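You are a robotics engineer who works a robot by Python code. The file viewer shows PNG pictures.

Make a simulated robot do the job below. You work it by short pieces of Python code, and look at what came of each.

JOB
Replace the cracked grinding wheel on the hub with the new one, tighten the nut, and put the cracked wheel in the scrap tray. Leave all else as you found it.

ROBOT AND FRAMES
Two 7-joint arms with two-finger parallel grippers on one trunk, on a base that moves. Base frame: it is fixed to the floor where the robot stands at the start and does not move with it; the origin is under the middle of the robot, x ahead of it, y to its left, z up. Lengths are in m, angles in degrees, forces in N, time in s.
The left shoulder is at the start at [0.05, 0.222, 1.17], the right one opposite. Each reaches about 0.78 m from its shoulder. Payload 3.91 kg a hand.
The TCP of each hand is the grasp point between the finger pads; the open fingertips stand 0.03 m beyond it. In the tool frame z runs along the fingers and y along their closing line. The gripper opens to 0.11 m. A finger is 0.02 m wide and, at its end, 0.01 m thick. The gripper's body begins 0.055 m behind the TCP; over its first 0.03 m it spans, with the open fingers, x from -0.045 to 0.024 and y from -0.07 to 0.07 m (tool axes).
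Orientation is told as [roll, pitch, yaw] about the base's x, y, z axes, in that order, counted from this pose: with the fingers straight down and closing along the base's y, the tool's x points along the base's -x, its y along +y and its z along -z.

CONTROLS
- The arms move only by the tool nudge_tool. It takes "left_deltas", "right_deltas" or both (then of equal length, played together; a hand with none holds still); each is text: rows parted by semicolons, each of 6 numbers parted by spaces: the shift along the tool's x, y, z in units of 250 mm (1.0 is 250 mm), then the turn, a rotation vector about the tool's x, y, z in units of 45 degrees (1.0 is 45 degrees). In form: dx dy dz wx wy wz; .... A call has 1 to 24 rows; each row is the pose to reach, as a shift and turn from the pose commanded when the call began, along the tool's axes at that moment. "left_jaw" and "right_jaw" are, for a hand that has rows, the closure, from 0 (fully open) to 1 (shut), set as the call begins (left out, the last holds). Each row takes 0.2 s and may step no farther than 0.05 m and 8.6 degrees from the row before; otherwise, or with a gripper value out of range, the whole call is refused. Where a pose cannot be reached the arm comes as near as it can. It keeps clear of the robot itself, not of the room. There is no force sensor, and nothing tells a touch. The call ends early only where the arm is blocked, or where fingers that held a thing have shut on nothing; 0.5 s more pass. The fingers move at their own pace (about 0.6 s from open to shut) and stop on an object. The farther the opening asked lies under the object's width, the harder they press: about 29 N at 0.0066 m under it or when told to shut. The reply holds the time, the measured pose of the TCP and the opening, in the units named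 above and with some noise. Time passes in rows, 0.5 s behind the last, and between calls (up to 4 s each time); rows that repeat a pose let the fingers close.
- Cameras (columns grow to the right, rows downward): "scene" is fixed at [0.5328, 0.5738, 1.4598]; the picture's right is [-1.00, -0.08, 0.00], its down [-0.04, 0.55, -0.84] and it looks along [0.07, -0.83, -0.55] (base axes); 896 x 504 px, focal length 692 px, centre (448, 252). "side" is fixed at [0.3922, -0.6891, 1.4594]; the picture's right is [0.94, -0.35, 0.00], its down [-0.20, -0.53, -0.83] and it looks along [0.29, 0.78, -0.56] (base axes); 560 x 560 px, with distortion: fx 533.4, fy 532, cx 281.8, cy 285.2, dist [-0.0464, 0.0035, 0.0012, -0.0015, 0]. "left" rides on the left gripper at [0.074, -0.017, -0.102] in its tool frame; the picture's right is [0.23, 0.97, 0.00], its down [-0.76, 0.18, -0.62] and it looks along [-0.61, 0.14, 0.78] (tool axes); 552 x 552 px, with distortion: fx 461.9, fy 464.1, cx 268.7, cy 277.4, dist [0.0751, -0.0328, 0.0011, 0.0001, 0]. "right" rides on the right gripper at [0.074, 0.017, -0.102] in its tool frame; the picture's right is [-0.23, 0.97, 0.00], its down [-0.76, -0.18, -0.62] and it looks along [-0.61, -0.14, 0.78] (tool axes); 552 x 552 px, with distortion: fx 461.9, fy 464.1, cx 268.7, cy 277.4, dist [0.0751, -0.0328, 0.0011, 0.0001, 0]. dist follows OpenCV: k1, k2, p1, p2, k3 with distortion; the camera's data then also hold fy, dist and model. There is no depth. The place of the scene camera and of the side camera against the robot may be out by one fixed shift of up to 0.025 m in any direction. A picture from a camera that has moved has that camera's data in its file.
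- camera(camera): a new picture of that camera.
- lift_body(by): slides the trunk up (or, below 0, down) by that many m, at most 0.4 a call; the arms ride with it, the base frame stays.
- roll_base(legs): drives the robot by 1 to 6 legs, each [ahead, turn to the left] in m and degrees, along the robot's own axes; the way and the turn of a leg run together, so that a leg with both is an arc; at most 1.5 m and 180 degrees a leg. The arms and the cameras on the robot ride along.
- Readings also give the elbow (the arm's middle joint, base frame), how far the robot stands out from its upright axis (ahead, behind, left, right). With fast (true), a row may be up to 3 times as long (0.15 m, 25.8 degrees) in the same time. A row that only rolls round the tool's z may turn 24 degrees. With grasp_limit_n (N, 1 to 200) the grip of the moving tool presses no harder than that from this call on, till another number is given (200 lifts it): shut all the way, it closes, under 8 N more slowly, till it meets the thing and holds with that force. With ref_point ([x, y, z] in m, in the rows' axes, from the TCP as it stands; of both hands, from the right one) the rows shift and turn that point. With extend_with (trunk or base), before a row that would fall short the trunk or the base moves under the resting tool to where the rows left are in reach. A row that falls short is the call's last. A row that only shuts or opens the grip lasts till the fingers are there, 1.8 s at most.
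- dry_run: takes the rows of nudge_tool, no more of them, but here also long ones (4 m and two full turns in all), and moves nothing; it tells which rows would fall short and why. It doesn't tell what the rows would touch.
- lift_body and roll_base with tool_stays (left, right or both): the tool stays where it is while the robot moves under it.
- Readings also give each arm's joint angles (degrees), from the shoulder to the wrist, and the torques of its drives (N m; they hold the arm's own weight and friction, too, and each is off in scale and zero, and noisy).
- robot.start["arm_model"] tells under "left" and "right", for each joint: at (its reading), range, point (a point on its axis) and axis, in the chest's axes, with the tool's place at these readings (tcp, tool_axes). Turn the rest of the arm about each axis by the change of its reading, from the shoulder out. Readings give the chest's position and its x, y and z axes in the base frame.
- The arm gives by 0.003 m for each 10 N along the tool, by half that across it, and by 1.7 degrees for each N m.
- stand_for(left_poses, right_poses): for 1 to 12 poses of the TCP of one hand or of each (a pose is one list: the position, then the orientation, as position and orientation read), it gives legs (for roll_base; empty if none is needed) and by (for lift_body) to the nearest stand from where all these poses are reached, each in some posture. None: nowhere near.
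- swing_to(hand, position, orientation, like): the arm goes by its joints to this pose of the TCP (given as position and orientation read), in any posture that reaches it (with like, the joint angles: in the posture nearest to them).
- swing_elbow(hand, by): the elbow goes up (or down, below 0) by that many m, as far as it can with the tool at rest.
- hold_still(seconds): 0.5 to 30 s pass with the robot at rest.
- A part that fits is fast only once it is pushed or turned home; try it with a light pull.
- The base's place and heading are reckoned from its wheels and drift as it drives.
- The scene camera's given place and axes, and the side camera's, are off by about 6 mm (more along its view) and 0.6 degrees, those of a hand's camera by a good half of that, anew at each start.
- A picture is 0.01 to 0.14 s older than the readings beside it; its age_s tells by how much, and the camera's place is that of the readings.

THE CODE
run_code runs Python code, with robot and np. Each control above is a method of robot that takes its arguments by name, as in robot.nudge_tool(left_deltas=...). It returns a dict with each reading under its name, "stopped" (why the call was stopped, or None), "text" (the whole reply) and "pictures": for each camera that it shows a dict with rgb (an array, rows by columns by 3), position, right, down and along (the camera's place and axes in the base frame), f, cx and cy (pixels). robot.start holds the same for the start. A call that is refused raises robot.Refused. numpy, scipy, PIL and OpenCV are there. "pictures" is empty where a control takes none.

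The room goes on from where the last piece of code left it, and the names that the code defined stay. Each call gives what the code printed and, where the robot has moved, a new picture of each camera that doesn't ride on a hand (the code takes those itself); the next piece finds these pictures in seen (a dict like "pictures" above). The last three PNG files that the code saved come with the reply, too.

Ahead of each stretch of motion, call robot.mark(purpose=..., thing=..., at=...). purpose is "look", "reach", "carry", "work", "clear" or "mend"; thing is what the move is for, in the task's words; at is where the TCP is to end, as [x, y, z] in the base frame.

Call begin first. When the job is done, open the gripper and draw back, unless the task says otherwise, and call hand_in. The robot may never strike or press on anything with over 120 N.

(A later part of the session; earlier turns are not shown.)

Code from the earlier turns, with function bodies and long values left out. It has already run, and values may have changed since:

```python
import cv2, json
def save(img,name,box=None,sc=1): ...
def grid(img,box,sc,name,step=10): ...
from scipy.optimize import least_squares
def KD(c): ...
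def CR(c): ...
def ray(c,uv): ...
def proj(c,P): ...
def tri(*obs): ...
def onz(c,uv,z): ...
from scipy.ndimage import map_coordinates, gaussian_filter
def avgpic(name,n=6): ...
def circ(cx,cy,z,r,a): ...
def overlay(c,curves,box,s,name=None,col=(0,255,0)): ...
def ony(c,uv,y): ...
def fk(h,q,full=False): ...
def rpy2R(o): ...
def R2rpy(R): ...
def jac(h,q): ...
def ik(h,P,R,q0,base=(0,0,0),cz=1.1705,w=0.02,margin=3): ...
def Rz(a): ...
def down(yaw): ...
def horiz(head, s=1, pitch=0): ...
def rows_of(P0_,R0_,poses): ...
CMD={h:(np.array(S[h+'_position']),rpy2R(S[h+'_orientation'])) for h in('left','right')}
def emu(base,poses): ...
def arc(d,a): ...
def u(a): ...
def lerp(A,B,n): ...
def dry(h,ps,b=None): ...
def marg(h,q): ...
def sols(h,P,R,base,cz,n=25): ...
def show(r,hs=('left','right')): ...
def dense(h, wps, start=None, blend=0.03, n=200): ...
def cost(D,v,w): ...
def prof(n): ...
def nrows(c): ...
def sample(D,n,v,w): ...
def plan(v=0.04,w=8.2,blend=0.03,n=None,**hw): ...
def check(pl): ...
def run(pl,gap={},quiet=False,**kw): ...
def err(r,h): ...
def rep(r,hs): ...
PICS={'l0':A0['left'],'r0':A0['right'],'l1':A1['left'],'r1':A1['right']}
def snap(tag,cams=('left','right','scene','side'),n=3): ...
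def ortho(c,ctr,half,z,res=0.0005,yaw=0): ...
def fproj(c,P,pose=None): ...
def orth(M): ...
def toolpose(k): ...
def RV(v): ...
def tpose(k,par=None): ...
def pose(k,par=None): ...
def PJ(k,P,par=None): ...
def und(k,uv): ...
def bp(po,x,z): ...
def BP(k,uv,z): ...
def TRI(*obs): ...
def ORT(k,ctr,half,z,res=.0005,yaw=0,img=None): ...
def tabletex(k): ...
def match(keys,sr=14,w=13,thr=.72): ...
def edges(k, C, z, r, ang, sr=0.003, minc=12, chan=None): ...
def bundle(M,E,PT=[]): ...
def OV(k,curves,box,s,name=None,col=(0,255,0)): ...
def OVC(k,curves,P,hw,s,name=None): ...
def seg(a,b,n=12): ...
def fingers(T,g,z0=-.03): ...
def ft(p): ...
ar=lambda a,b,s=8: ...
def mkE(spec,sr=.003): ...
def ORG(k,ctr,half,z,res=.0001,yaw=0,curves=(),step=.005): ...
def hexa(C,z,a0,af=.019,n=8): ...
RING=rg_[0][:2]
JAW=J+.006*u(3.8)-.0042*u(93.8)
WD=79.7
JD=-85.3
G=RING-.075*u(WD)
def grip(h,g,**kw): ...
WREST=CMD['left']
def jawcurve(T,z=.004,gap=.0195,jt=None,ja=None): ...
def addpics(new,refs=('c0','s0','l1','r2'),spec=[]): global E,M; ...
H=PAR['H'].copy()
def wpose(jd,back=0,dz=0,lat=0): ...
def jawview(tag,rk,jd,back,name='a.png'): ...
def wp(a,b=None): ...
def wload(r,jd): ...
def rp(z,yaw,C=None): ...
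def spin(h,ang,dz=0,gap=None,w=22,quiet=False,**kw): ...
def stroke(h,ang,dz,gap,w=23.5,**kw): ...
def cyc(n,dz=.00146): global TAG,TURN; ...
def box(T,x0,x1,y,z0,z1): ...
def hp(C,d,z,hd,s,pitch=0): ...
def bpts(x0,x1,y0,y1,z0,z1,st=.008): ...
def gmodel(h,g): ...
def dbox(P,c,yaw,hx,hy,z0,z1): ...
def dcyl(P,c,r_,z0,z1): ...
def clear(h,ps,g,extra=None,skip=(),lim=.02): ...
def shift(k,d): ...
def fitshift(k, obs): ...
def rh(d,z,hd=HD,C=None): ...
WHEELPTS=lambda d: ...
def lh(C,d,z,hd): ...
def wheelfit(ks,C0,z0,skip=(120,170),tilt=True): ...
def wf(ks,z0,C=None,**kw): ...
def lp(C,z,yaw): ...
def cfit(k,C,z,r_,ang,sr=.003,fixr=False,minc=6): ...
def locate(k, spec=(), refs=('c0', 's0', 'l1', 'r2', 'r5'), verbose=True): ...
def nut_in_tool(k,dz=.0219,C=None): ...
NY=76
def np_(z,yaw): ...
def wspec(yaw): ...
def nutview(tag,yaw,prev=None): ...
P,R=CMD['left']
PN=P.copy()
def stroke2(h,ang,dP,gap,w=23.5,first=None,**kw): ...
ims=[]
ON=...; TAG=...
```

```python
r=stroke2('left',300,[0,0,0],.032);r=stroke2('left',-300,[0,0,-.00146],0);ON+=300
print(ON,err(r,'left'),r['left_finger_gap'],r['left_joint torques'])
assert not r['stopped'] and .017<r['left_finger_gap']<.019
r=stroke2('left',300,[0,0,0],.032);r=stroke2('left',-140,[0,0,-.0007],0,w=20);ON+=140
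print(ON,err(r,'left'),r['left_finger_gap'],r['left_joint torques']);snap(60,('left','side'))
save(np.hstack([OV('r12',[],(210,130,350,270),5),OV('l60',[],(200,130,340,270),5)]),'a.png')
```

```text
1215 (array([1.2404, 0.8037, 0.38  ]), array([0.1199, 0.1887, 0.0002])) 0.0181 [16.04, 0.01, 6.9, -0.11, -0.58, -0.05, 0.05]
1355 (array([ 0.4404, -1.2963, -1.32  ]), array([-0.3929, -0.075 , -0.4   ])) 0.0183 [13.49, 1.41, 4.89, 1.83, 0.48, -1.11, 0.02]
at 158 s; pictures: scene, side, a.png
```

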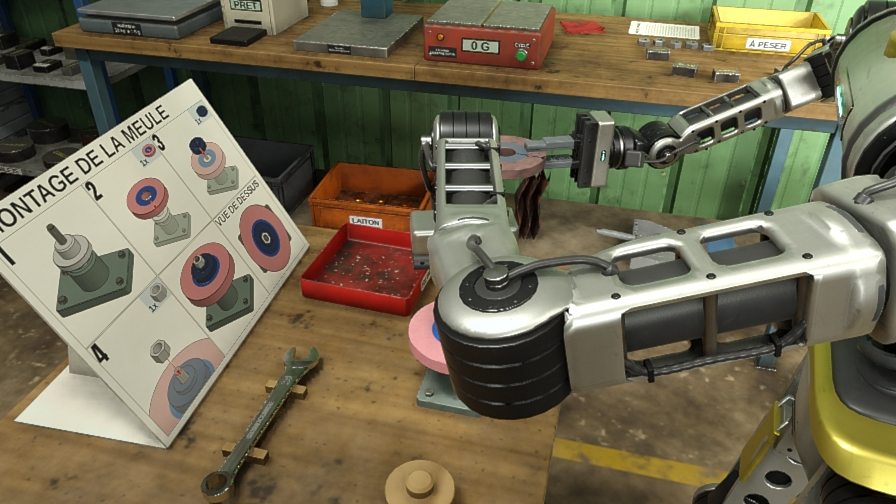

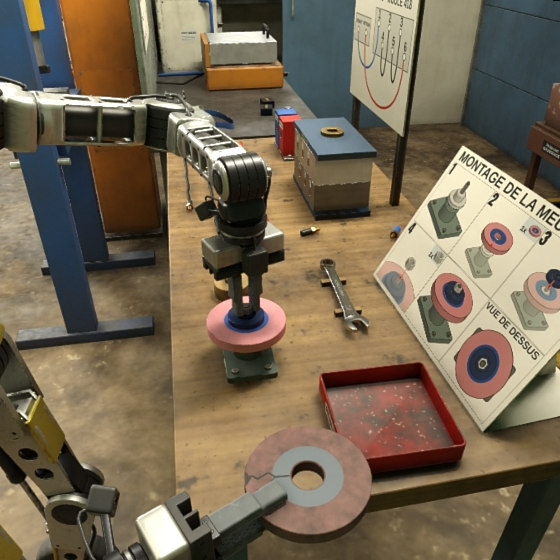

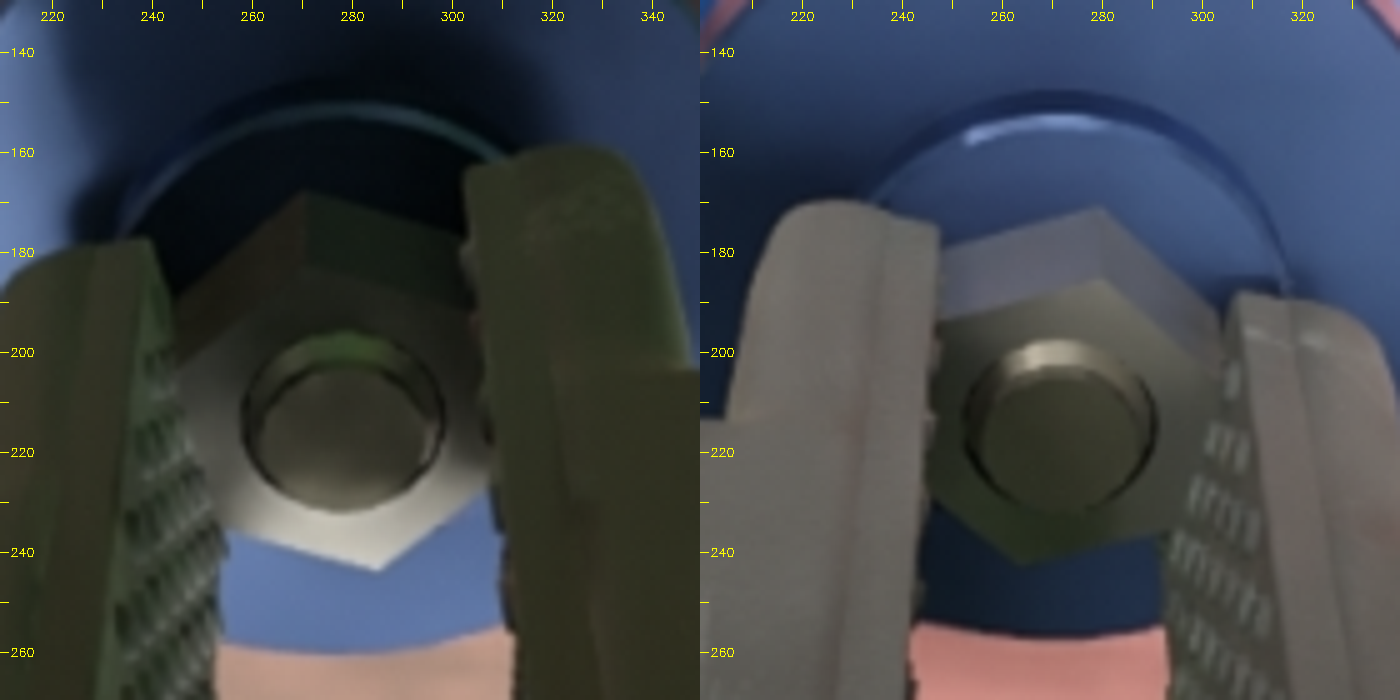

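```python
for i in range(10):
    P,R=CMD['left']
    r=run({'left':[(P-[0,0,.00007*t],R@Rz(15*t)) for t in(.5,1)]},quiet=True);ON+=15
    e=err(r,'left');print(ON,e[0].round(1),e[1].round(2),r['left_finger_gap'],r['left_joint torques'],r['left_joint angles'][6])
    if r['stopped'] or e[1][2]>.9 or r['left_finger_gap']>.0188 or abs(r['left_joint torques'][6]-.05)>.22:break
snap(61,('left','side'))
save(np.hstack([OV('l60',[],(200,130,340,270),5),OV('l61',[],(200,130,340,270),5)]),'a.png');print(r['left_orientation'])
```

```text
1370 [ 0.1 -1.3 -1.3] [-0.4   0.03 -0.2 ] 0.0183 [14.12, 1.86, 5.22, 0.89, 0.16, -0.95, 0.06] -9.3
1385 [ 1.5 -1.6  0.4] [-0.41  0.04 -0.3 ] 0.0183 [14.08, 1.95, 5.08, 1.02, 0.16, -0.95, 0.04] -24.4
1400 [ 1.2 -1.4  0.4] [-0.5   0.34 -0.1 ] 0.0183 [13.38, 1.29, 5.51, 0.9, 0.02, -0.67, 0.03] -39.3
1415 [-0.1 -0.2  1.5] [-0.35  0.1  -0.3 ] 0.0183 [14.57, 1.52, 5.44, 0.5, -0.21, -0.58, 0.04] -54.0
1430 [-0.2  0.1  1.4] [-0.26  0.32 -0.1 ] 0.0183 [14.62, 1.37, 5.69, 0.19, -0.22, -0.52, 0.02] -68.9
1445 [0.  0.1 0.3] [-0.39  0.43  0.1 ] 0.0183 [13.94, 1.32, 6.03, 0.42, -0.3, -0.51, -0.17] -83.7
[0.3, -0.5, -168.9]
at 163 s; pictures: scene, side, a.png
```

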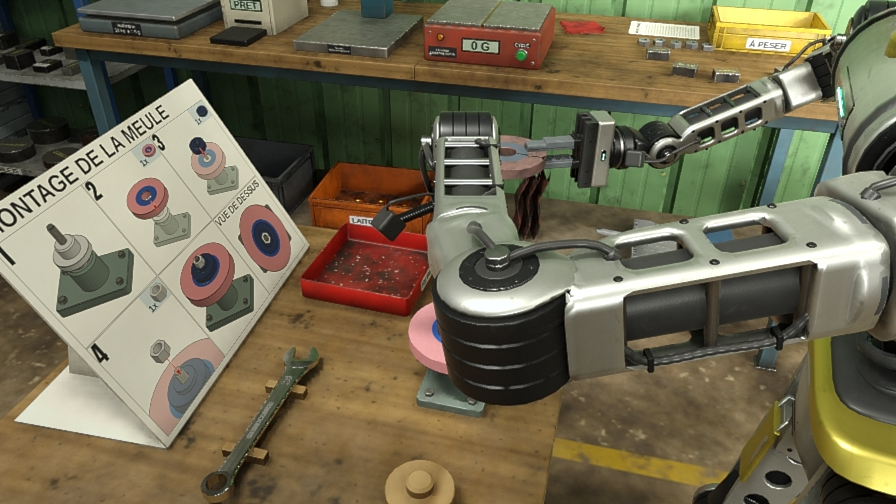

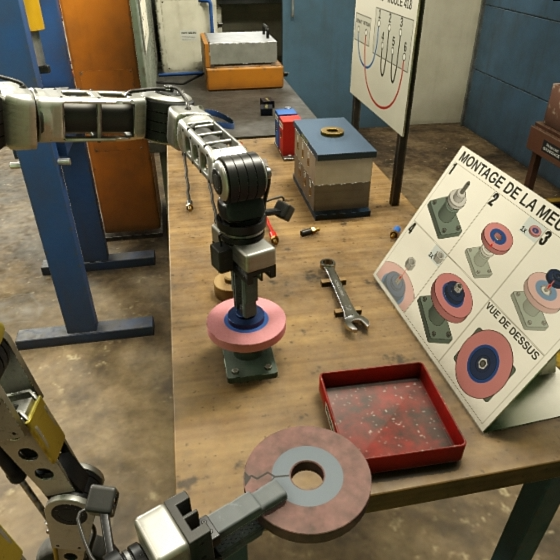

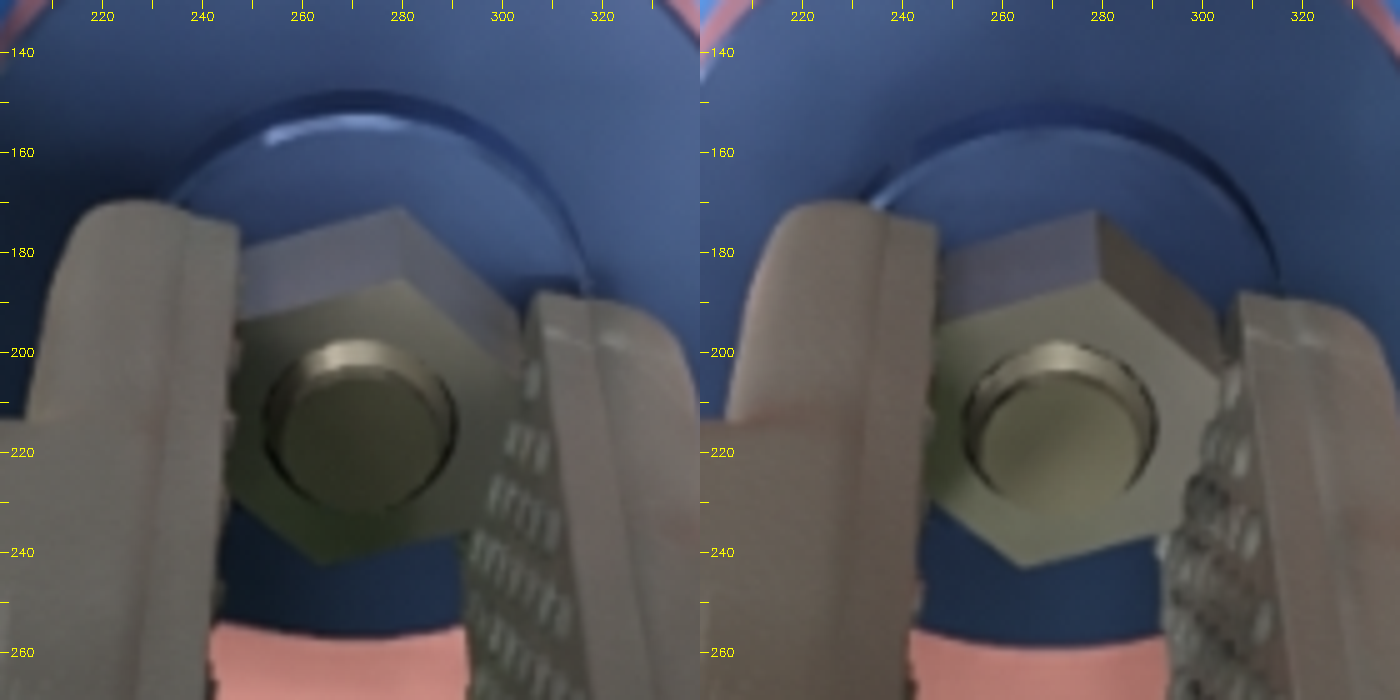

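```python
P,R=CMD['left']
r=run({'left':[(P,R@Rz(7*t)) for t in(.5,1)]},quiet=True);ON+=7
e=err(r,'left');print(ON,e[0].round(1),e[1].round(2),r['left_finger_gap'],r['left_joint torques'],r['left_joint angles'][6],r['left_orientation'])
snap(62,('left','side'))
def hexfit(k,C,z,a0,sides=range(6),sr=.002,minc=3):
    img=gaussian_filter(PICS[k]['rgb'].astype(float),(.6,.6,0));x=np.array([*C,a0,.0095])
    for it in range(3):
        D=[];t=np.linspace(-sr,sr,41)/(1+it*.5)
        for j in sides:
            n=u(x[2]+30+60*j);tg=u(x[2]+120+60*j)
            for s_ in np.linspace(-.0042,.0042,9):
                p=x[:2]+np.outer(x[3]+t,n)+s_*tg;uv=PJ(k,np.c_[p,np.full(41,z)])
                v=np.array([map_coordinates(img[...,c],uv[:,::-1].T,order=3) for c in range(3)]).T if False else np.array([map_coordinates(img[...,c],uv[:,::-1].T,order=1) for c in range(3)]).T
                st=np.linalg.norm(uv[1]-uv[0]);v=gaussian_filter(v,(.6/st,0),mode='nearest');g=np.linalg.norm(np.gradient(v,axis=0),axis=1)/st;i=g.argmax()
                if 2<i<38 and g[i]>minc:D.append((j,p[i]))
        s=least_squares(lambda x:np.array([(p-x[:2])@u(x[2]+30+60*j)-x[3] for j,p in D]),x,loss='cauchy',f_scale=.0001,x_scale=[.001,.001,1,.001]);x=s.x
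    return x,len(D),round(np.median(abs(s.fun))*1000,3)
for k,y in(('l61',-169),('l62',-176)):
    T=locate(k,wspec(y));print(hexfit(k,H,.9607,y))
print('orig',hexfit('r5',H,.9607,-9),hexfit('l1',H,.9607,-9))
save(np.hstack([OV('l61',[],(200,130,340,270),5),OV('l62',[],(200,130,340,270),5)]),'a.png')
```

```text
1452 [0.1 0.1 0.3] [-0.22  0.28  0.7 ] 0.0182 [14.92, 0.47, 5.97, 0.39, -0.42, -0.24, -0.28] -90.2 [0.2, -0.3, -175.3]
l61 shift [1.49 0.42 0.74] [ 0.09 -0.03 -0.05] grain 69 edge [35, 31] res 0.18
(array([   0.5833,   -0.0552, -168.3921,    0.0095]), 54, np.float64(0.045))
l62 shift [ 1.48 -0.1   0.37] [ 0.11 -0.02  0.01] grain 71 edge [35, 31] res 0.19
(array([   0.5833,   -0.0552, -173.5826,    0.0095]), 54, np.float64(0.048))
orig (array([ 0.5833, -0.0553, -9.9041,  0.0096]), 54, np.float64(0.006)) (array([ 0.5835, -0.0552, -9.7164,  0.0097]), 54, np.float64(0.036))
at 163 s; pictures: scene, side, a.png
```

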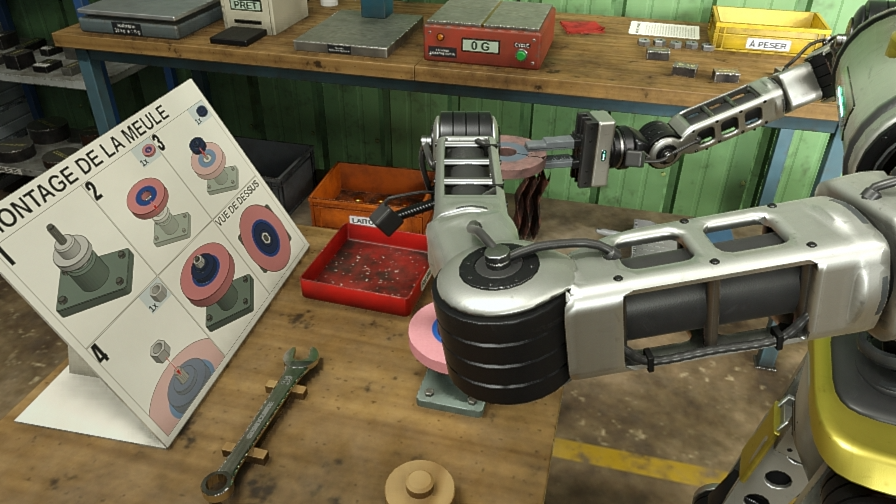

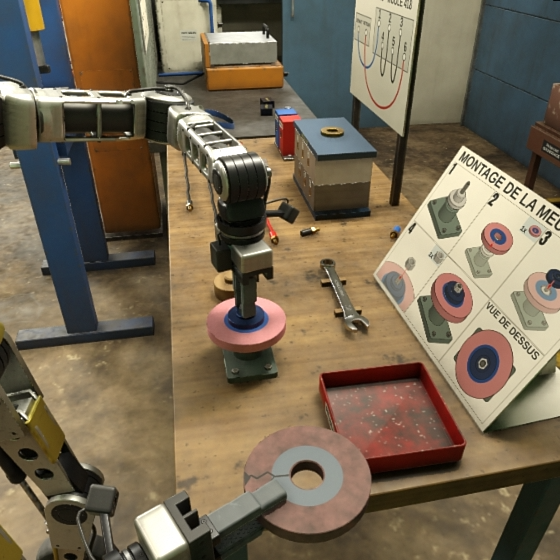

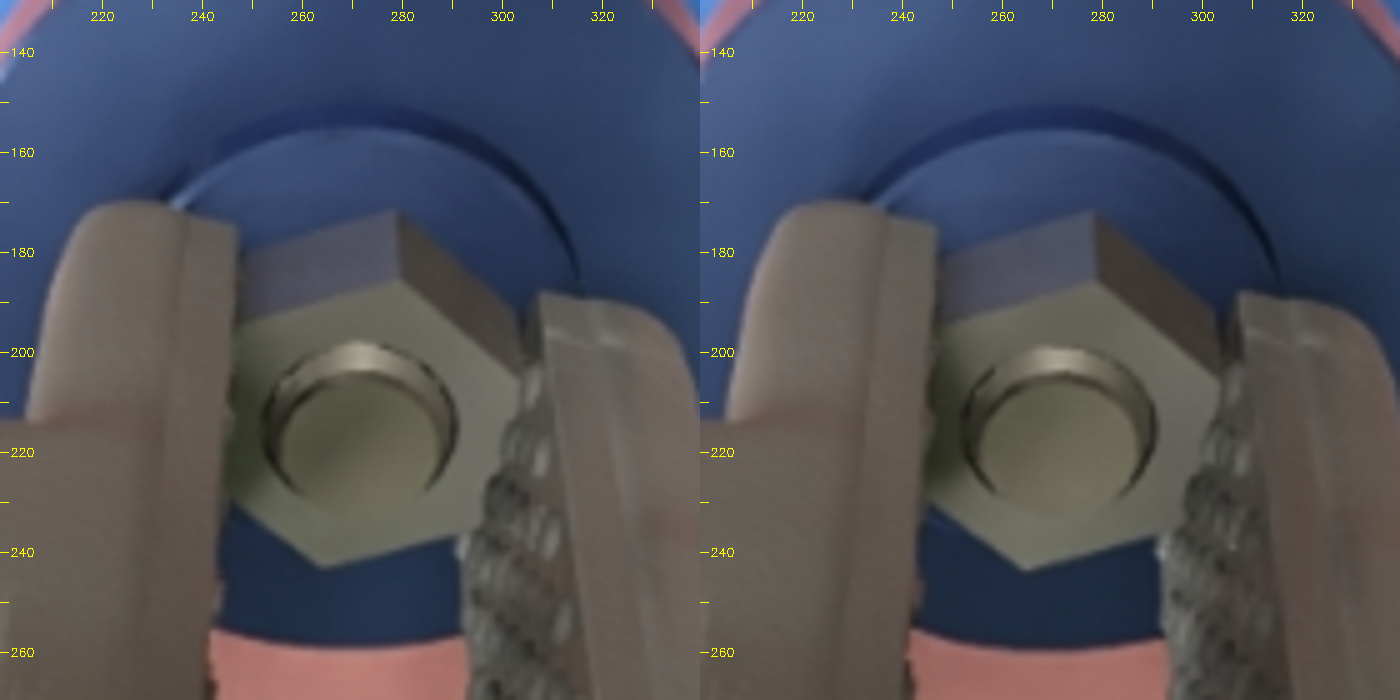

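```python
robot.mark(purpose='clear',thing='nut',at=[*H,1.02])
r=grip('left',.04,quiet=True);snap(63,('left','side','scene'))
T=locate('l63',wspec(-176));hx=hexfit('l63',H,.9607,-173.6);print(hx);ND2=hx[0][2]+60
P,R=CMD['left']
Pw2=WREST[0]+[.0012,-.0008,0]
pl=plan(left=[(P+[0,0,.035],R),([.66,-.01,1.02],down(-80)),([.74,.035,1.0],down(15)),(Pw2+[0,0,.075],WREST[1]),(Pw2+[0,0,.03],WREST[1])],v=.032,w=19,blend=.02)
cl=clear('left',pl['left'],.04,skip=('new','flange','nut'));ck=check(pl);print(ck,cl)
assert 'every' in ck
robot.mark(purpose='reach',thing='wrench',at=list(Pw2))
try: r=run(pl)
except robot.Refused as e: print(e)
else:
    snap(64,('left','side','scene'));T=locate('l64',refs=('c0','s0','l1','l2'));print(T[0]-CMD['left'][0],R2rpy(T[1]))
    cur=[seg([*(RING+s*.009*u(WD+90)),.8745],[*(RING-.2*u(WD)+s*.009*u(WD+90)),.8745],81) for s in(-1,0,1)]
    T3=locate('l3',refs=('c0','s0','l1','l2'))
    save(np.hstack([ORG(k,G,.06,.8745,.00012,WD-90,cur)[:,300:700] for k in('l2','l3','l64')]),'a.png')
```

```text
l63 shift [ 1.62  0.61 -0.3 ] [ 0.03 -0.04 -0.02] grain 60 edge [35, 32] res 0.2
(array([   0.5833,   -0.0552, -173.9202,    0.0096]), 54, np.float64(0.003))
18 rows: every row is in reach {('fing', 'hub'): (14.0, 1)}
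row 3 steps farther than a row can; nothing moved
at 164 s; pictures: scene, side
```

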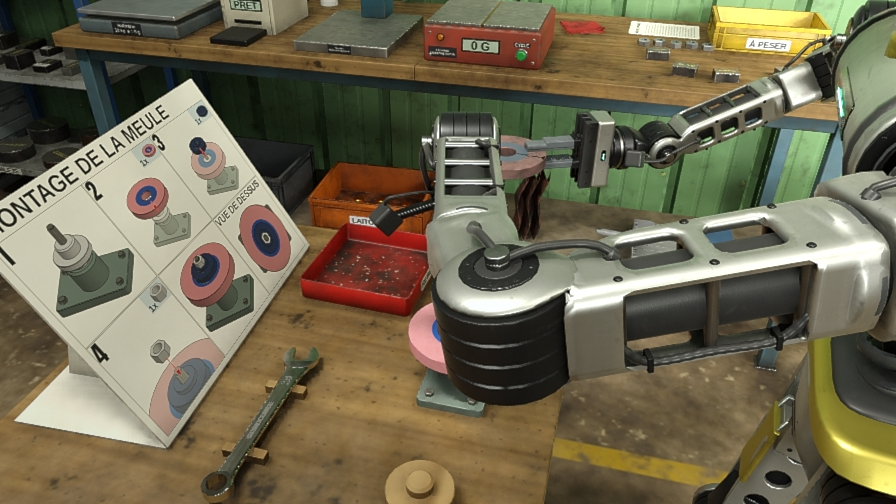

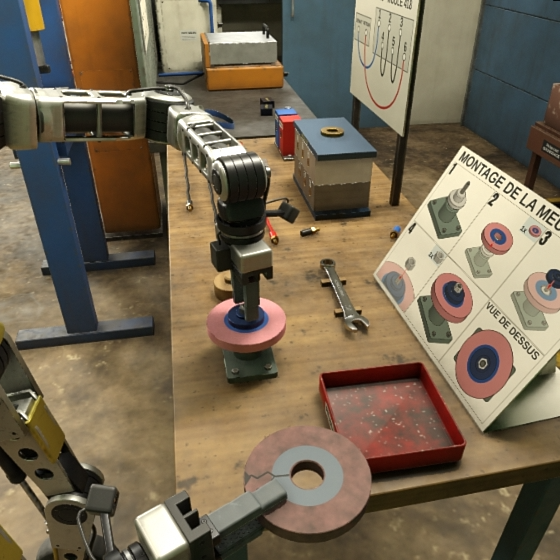

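```python
WY=WD-180
Pw2=np.array([*G,.892])+[.001,-.001,0]
pl=plan(left=[(P+[0,0,.035],R),(Pw2+[-.004,-.022,.10],down(WY))],v=.032,blend=.02)
cl=clear('left',pl['left'],.06,skip=('new','flange','nut'));ck=check(pl);print(ck,cl)
assert 'every' in ck
robot.mark(purpose='reach',thing='wrench',at=list(Pw2))
r=run(pl,gap={'left':.06})
snap(64,('left','side','scene'));T=locate('l64',refs=('c0','s0','l1','l2'));print(T[0]-CMD['left'][0],R2rpy(T[1]))
cur=[seg([*(RING+s*.009*u(WD+90)),.8745],[*(RING-.2*u(WD)+s*.009*u(WD+90)),.8745],81) for s in(-1,0,1)]
T3=locate('l3',refs=('c0','s0','l1','l2'))
save(np.hstack([ORG(k,G-.02*u(WD),.06,.8745,.00012,WD-90,cur)[:,300:700] for k in('l2','l3','l64')]),'a.png')
Tn=(np.array([*JAW,.873]),down(JD+180))
save(np.hstack([ORG(k,JAW,.028,.8767,.00007,JD,[jawcurve(Tn,z,jt=np.zeros(3),ja=0) for z in(.0037,-.0037)]) for k in('l64','l1')]),'b.png')
```

```text
12 rows: every row is in reach {}
left t 167.0 [0.7986, 0.0444, 0.9916] [0.0, 0.0, -100.3] gap 0.0604 err mm [ 0.3  1.2 -0.4] deg [ 0.  0. -0.] cz 1.2299 
   q [82.1, 23.8, -81.0, 38.8, 81.0, -88.0, -67.4] tq [17.68, 0.5, 3.69, 0.73, -0.1, 0.09, 0.1] el [0.5448, 0.1831, 1.1975]
l64 shift [0.42 0.91 0.09] [-0.03  0.    0.02] grain 45 edge [] res 0.28
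[0.0005 0.0025 0.0002] [   0.0106   -0.0374 -100.305 ]
l3 shift [ 1.   -1.23  0.44] [-0.   -0.02  0.02] grain 12 edge [] res 0.25
at 167 s; pictures: scene, side, a.png, b.png
```

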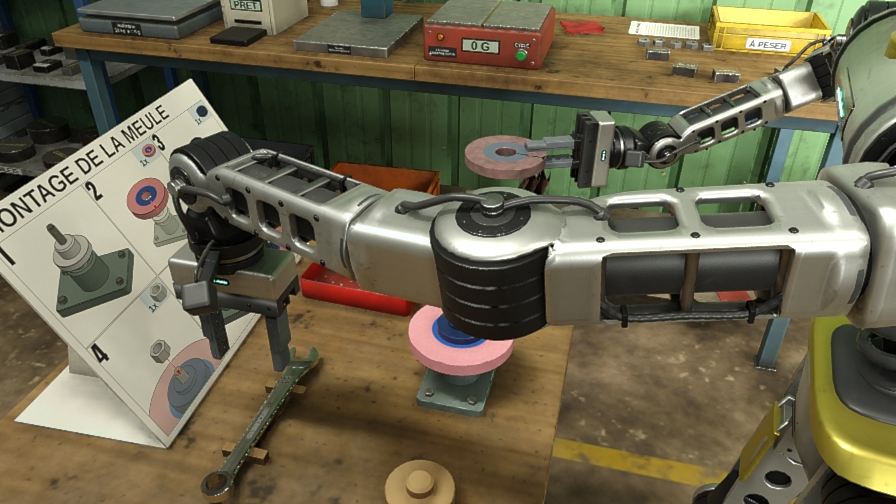

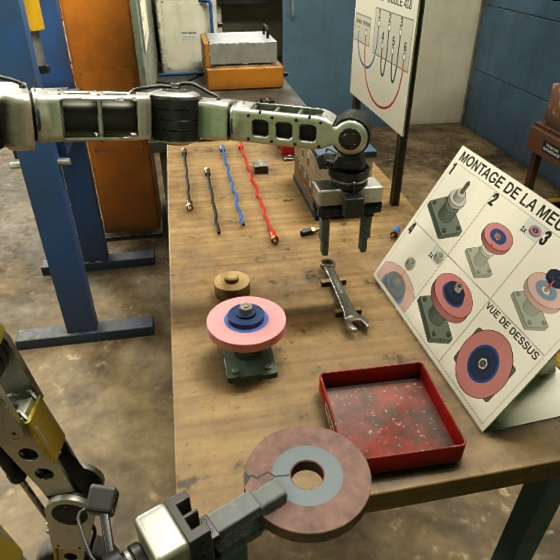

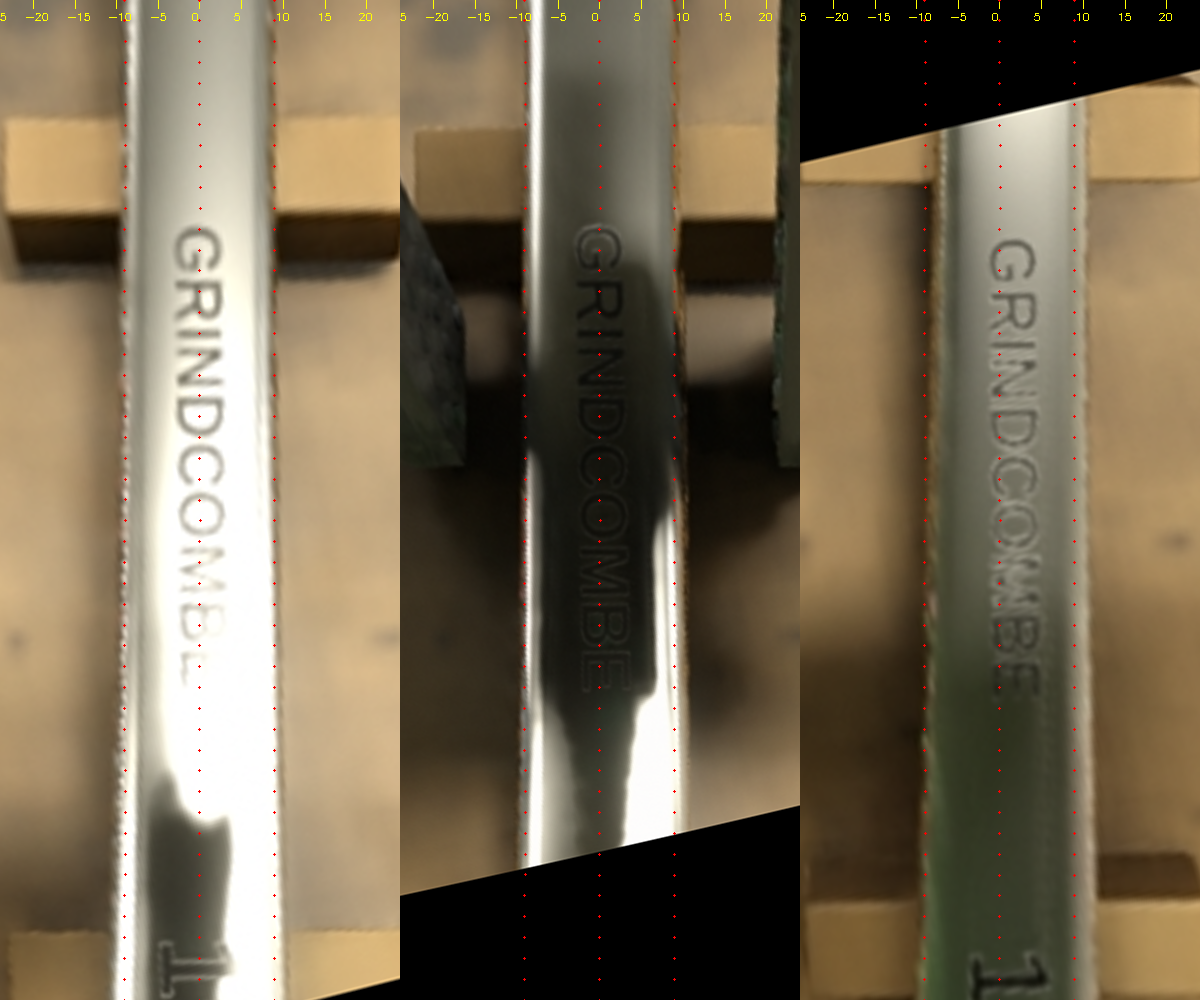

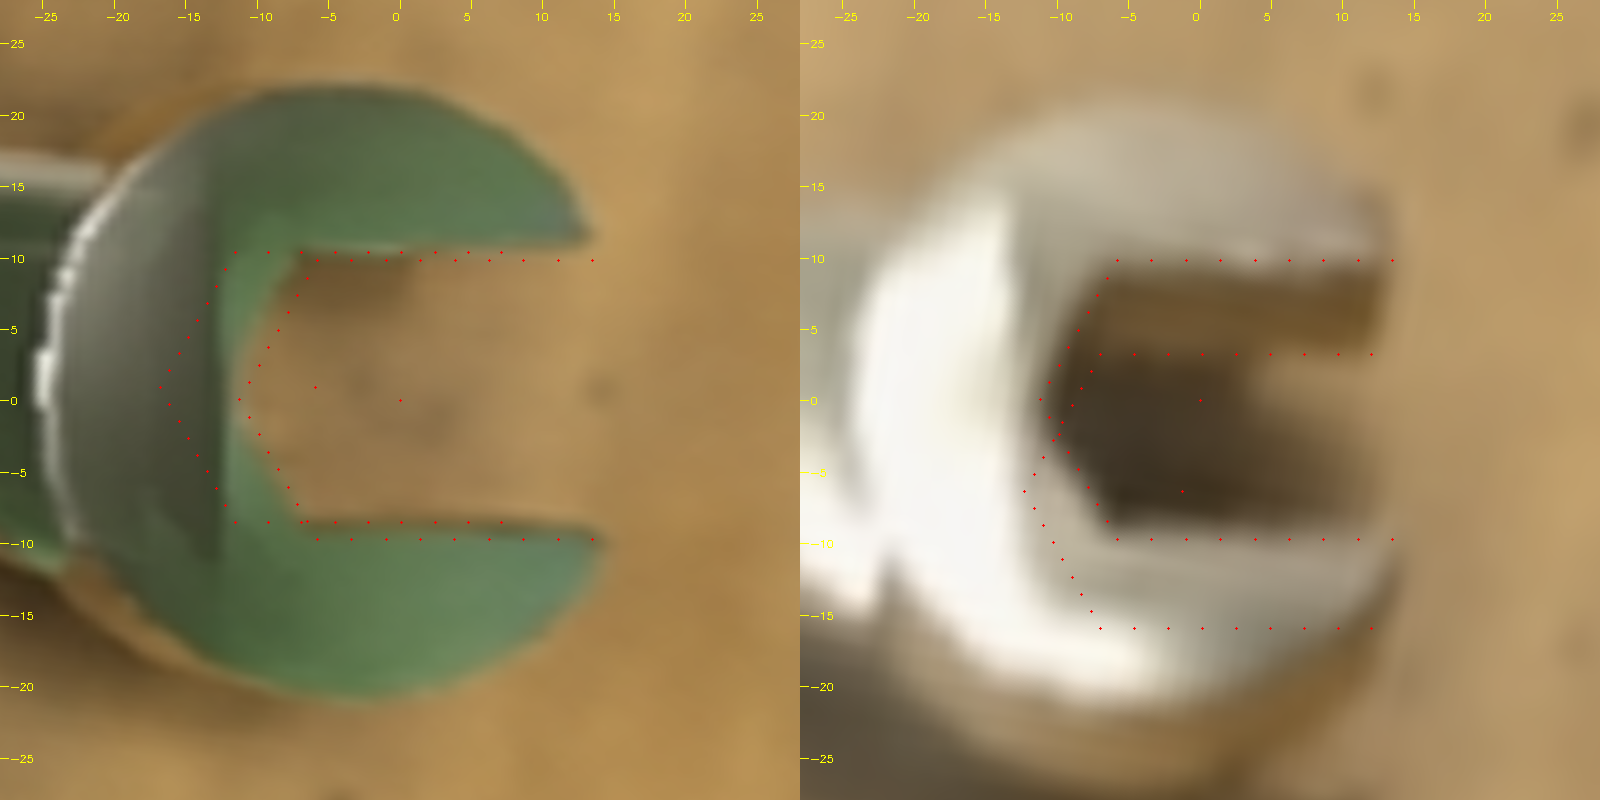

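```python
JAW2=JAW+.00065*u(JD+90);JD2=-85.0;WY=79.4-180
G2=G+.0016*u(-10.3)
Pw2=np.array([*G2,.892])-[.0005,.0022,0]
pl=plan(left=[(Pw2+[0,0,.04],down(WY)),(Pw2,down(WY))],v=.022,blend=.02);print(check(pl))
r=run(pl,gap={'left':.036});snap(65,('left','side','scene'))
RF=('c0','s0','l1','l2','l64')
T=locate('l65',refs=RF);off=T[1].T@([*G2,.873]-T[0]);print(T[0]-CMD['left'][0],R2rpy(T[1]),off)
if abs(off[1])>.0007:
    Pw2=Pw2+T[1][:,1]*off[1];r=run({'left':[(Pw2,down(WY))]},quiet=True)
r=grip('left',0);snap(66,('left','side','scene'));T=locate('l66',refs=RF);print(T[0],R2rpy(T[1]))
cur=[seg([*(G2+.06*u(79.4)+s*.009*u(169.4)),.8745],[*(G2-.06*u(79.4)+s*.009*u(169.4)),.8745],49) for s in(-1,0,1)]
save(np.hstack([ORG(k,G2,.06,.8745,.00012,79.4-90,cur)[:,300:700] for k in('l64','l65','l66')]),'a.png')
Tn=(np.array([*JAW2,.873]),down(JD2+180))
save(np.hstack([ORG(k,JAW2,.028,.8767,.00007,JD2,[jawcurve(Tn,z,jt=np.zeros(3),ja=0) for z in(.0037,)]) for k in('s65','s66')]),'b.png')
```

```text
7 rows: every row is in reach
left t 168.6 [0.8032, 0.067, 0.8924] [0.0, 0.0, -100.8] gap 0.0363 err mm [0.9 3.3 0.4] deg [ 0.   0.  -0.2] cz 1.2299 
   q [73.2, 18.0, -79.5, 22.8, 79.0, -77.4, -77.9] tq [17.87, 0.73, 2.62, 1.03, -0.07, 0.1, 0.1] el [0.5388, 0.1582, 1.1503]
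l65 shift [ 0.61 -0.3  -1.36] [-0.  0. -0.] grain 3 edge [] res 0.15
[ 0.0008  0.0022 -0.0006] [  -0.1321    0.0205 -100.8398] [-0.     -0.0003  0.0184]
left t 169.2 [0.8033, 0.0675, 0.8925] [0.0, 0.0, -100.8] gap 0.0189 err mm [1.  3.8 0.5] deg [ 0.   0.  -0.2] cz 1.2299 
   q [73.2, 17.8, -79.5, 22.5, 79.0, -77.3, -78.1] tq [17.95, -0.01, 2.51, 0.57, -0.07, 0.15, 0.1] el [0.536, 0.1573, 1.15]
l66 shift [ 0.4  -0.5  -1.25] [-0.    0.   -0.01] grain 4 edge [] res 0.38
[0.803  0.0661 0.8916] [  -0.1349    0.0204 -100.8543]
at 169 s; pictures: scene, side, a.png, b.png
```

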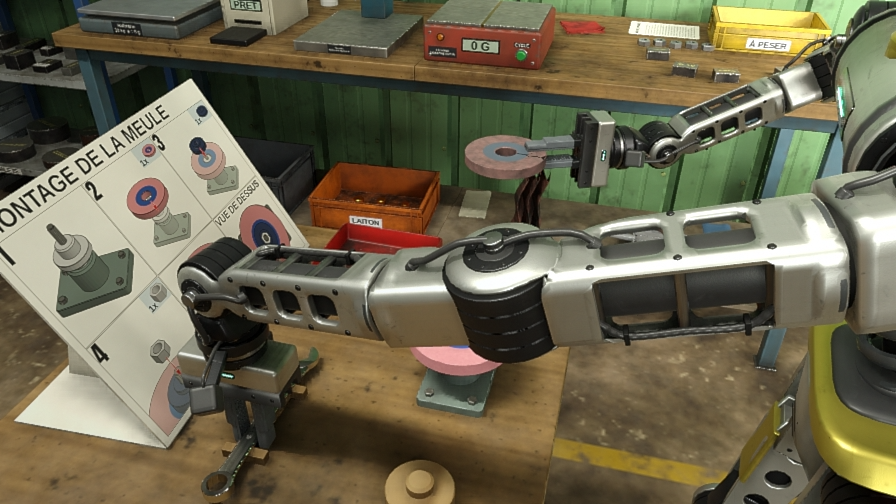

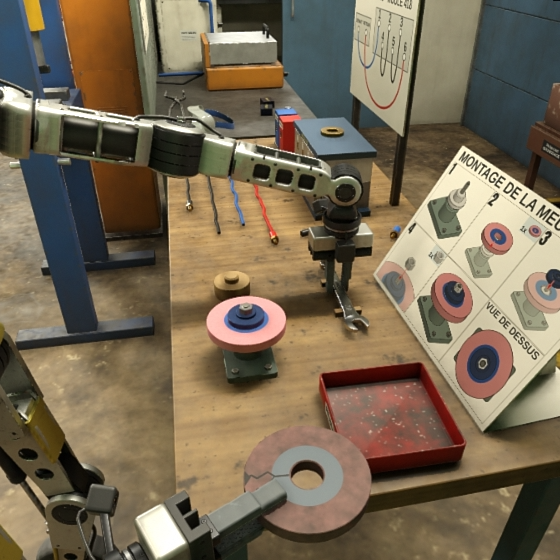

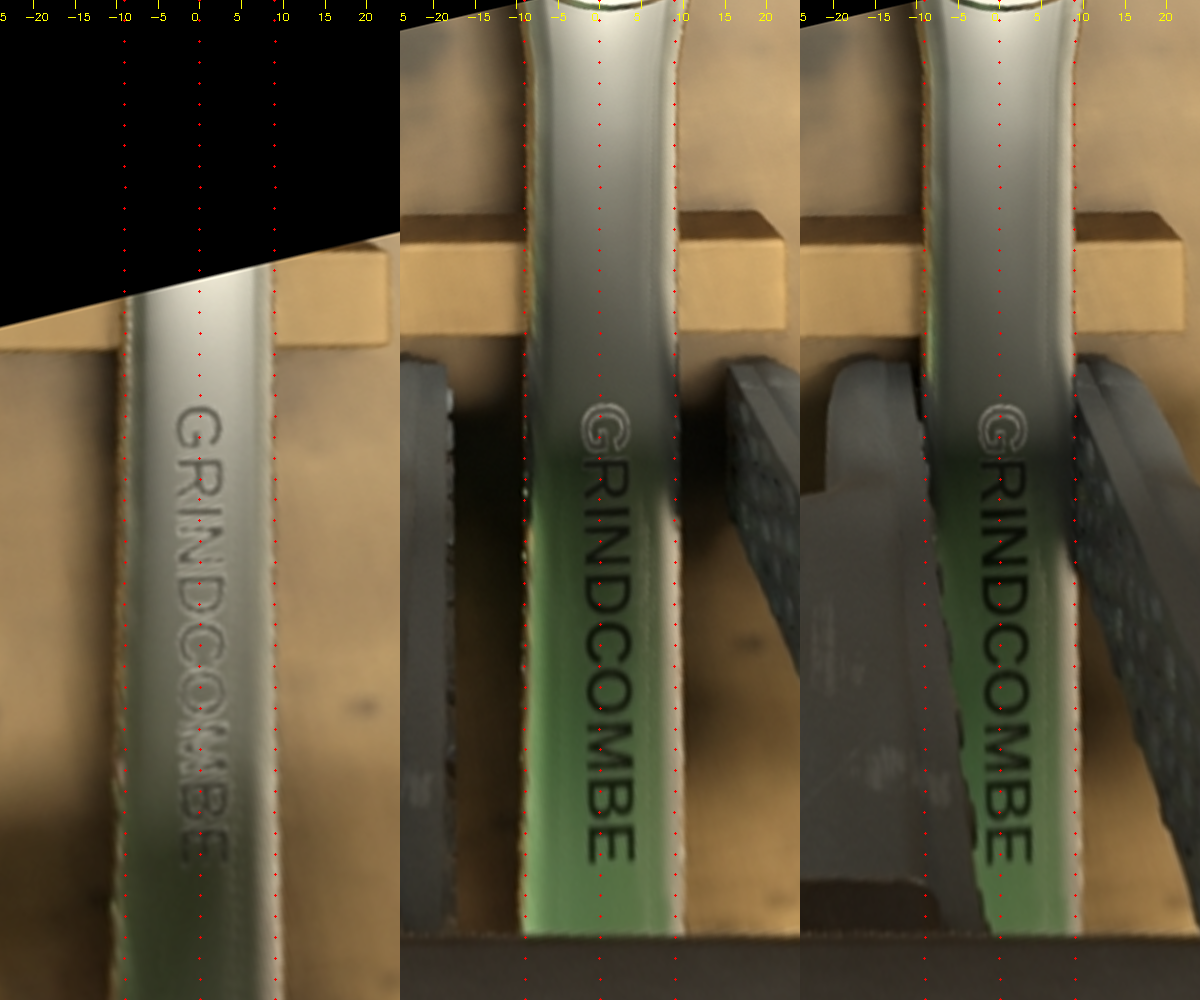

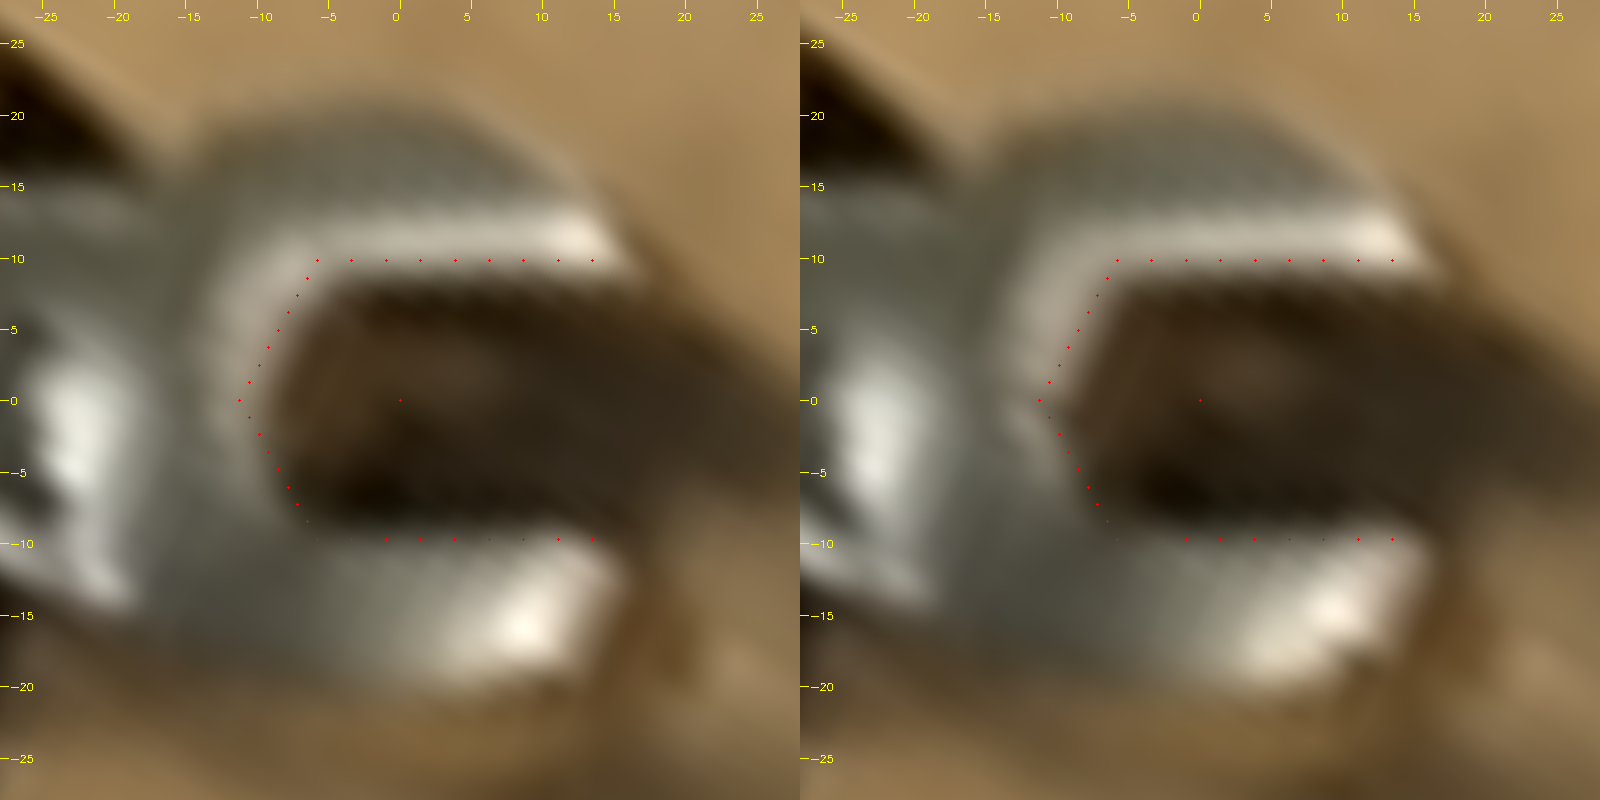

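```python
WREST2=CMD['left'];T=tpose('l66')
j3=np.array([*(JAW2+.0004*u(-10)),.873]);JT=T[1].T@(j3-T[0]);v_=T[1].T@[*u(JD2),0];JA=np.degrees(np.arctan2(v_[1],v_[0]));print(JT,JA,ND2)
H=np.array([.5834,-.0552])
WREF=dict(cmd=WREST2,jaw=j3,jd=JD2)
pl=plan(left=[(WREST2[0]+[0,0,.05],WREST2[1]),(wpose(-100,.035,.014)[0]*.35+.65*np.array([*WREST2[0][:2],.985]),Rz(-10)@WREST2[1]),wpose(ND2,.04,.009),wpose(ND2,.030,.001),wpose(ND2,.0225,.0005)],v=.022,w=5,blend=.016)
jp=np.array([p+R@JT for p,R in pl['left']]);dd=np.linalg.norm(jp[:,:2]-H,axis=1);print(np.c_[dd,jp[:,2]]);ck=check(pl);print(ck)
print('turn',check({'left':pl['left'][::2]+[wpose(ND2-a) for a in range(0,121,15)]}))
assert np.all((dd>.1)|(jp[:,2]>.955)) and 'every' in ck
robot.mark(purpose='carry',thing='wrench',at=list(pl['left'][-1][0]))
r=run(pl);snap(67,('left','side','scene'))
def jawstate(tag,jd):
    T=locate('l%d'%tag,refs=('c0','s0','l1','l2','l5','c64'));jc=T[0]+T[1]@JT;d=T[1]@[*u(JA),0]
    print('jaw along,lat,z',Rz(-jd)@(jc-[*H,0]),'dir',np.degrees(np.arctan2(d[1],d[0])).round(2))
    cur=[jawcurve(T,.0037),hexa(H,.9607,jd)]
    save(np.hstack([ORG('s%d'%tag,H-.008*u(jd),.028,.9595,.00007,jd,cur),cv2.resize(PICS['l%d'%tag]['rgb'],(800,800))]),'a.png');return jc,np.degrees(np.arctan2(d[1],d[0]))
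jc,jd_=jawstate(67,ND2)
```

```text
[-0.1277  0.0043  0.0186] 164.14579660532135 -113.92016922648409
[[0.1998 0.8839]
 [0.1998 0.9047]
 [0.1951 0.9249]
 [0.1733 0.9383]
 [0.1508 0.951 ]
 [0.1283 0.9635]
 [0.1012 0.9672]
 [0.0757 0.9666]
 [0.0532 0.9659]
 [0.0379 0.9646]
 [0.0267 0.9584]
 [0.02   0.9566]]
12 rows: every row is in reach
turn 15 rows: left hand would fall short: row 15 (row 15: joint 7 at its end (1 is at the shoulder); short by 0.007 m and 3.0 degrees; another posture of the arm reaches the last pose; with extend_with the robot looks for a place from which the rows are in reach)
left t 172.1 [0.6691, 0.0674, 0.9756] [0.1, 0.1, -129.5] gap 0.0189 err mm [-0.1  3.   0.4] deg [ 0.01 -0.14  0.02] cz 1.2304 
   q [77.1, 48.6, -83.8, 91.7, 81.2, -86.7, -68.2] tq [14.17, 0.87, 6.63, 0.97, 0.01, 0.14, 0.13] el [0.514, 0.3095, 1.1853]
l67 shift [0.82 0.93 0.48] [-0.01  0.01  0.  ] grain 60 edge [] res 0.16
jaw along,lat,z [-0.0228 -0.0011  0.9576] dir -113.65
at 172 s; pictures: scene, side, a.png
```

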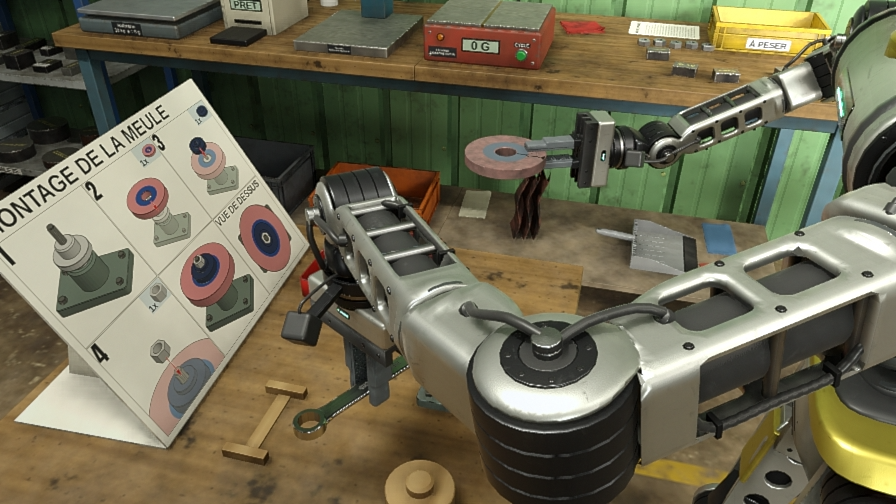

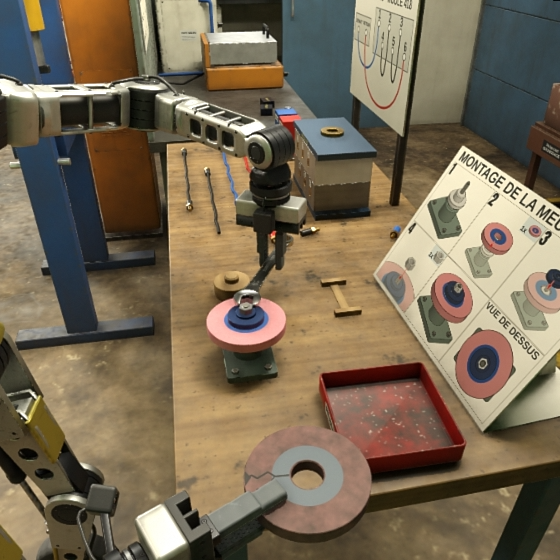

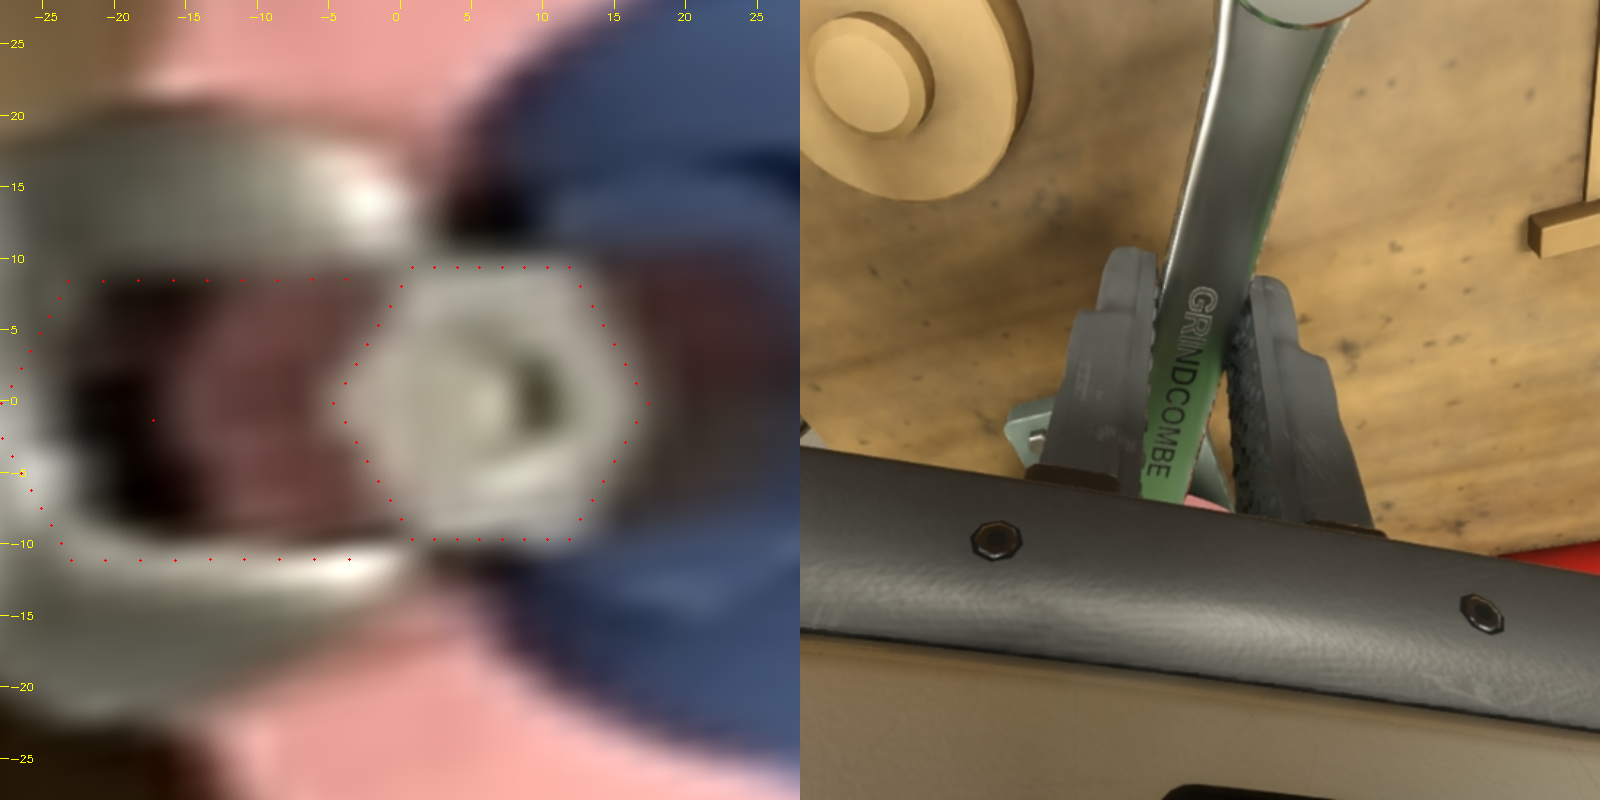

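```python
robot.mark(purpose='work',thing='nut',at=list(wpose(ND2)[0]))
LAT=.0007;DZ=-.0009
def w2(a,b): return wpose(ND2-a,b,DZ,LAT)
r=run({'left':[w2(0,b) for b in(.0215,.019,.016,.012)]});snap(68,('left','side'))
jc,jd_=jawstate(68,ND2)
```

```text
left t 173.2 [0.6655, 0.0551, 0.9747] [0.2, -0.3, -129.5] gap 0.0189 err mm [-0.   0.6  0.9] deg [-0.36  0.04  0.02] cz 1.2304 
   q [76.8, 47.1, -83.8, 91.8, 81.0, -86.5, -66.7] tq [14.19, 0.2, 6.25, 0.88, -0.08, -0.02, 0.11] el [0.5175, 0.3017, 1.1811]
l68 shift [0.55 0.6  0.12] [ 0.02  0.01 -0.03] grain 63 edge [] res 0.13
jaw along,lat,z [-0.0103  0.0002  0.9559] dir -113.67
at 173 s; pictures: scene, side, a.png
```

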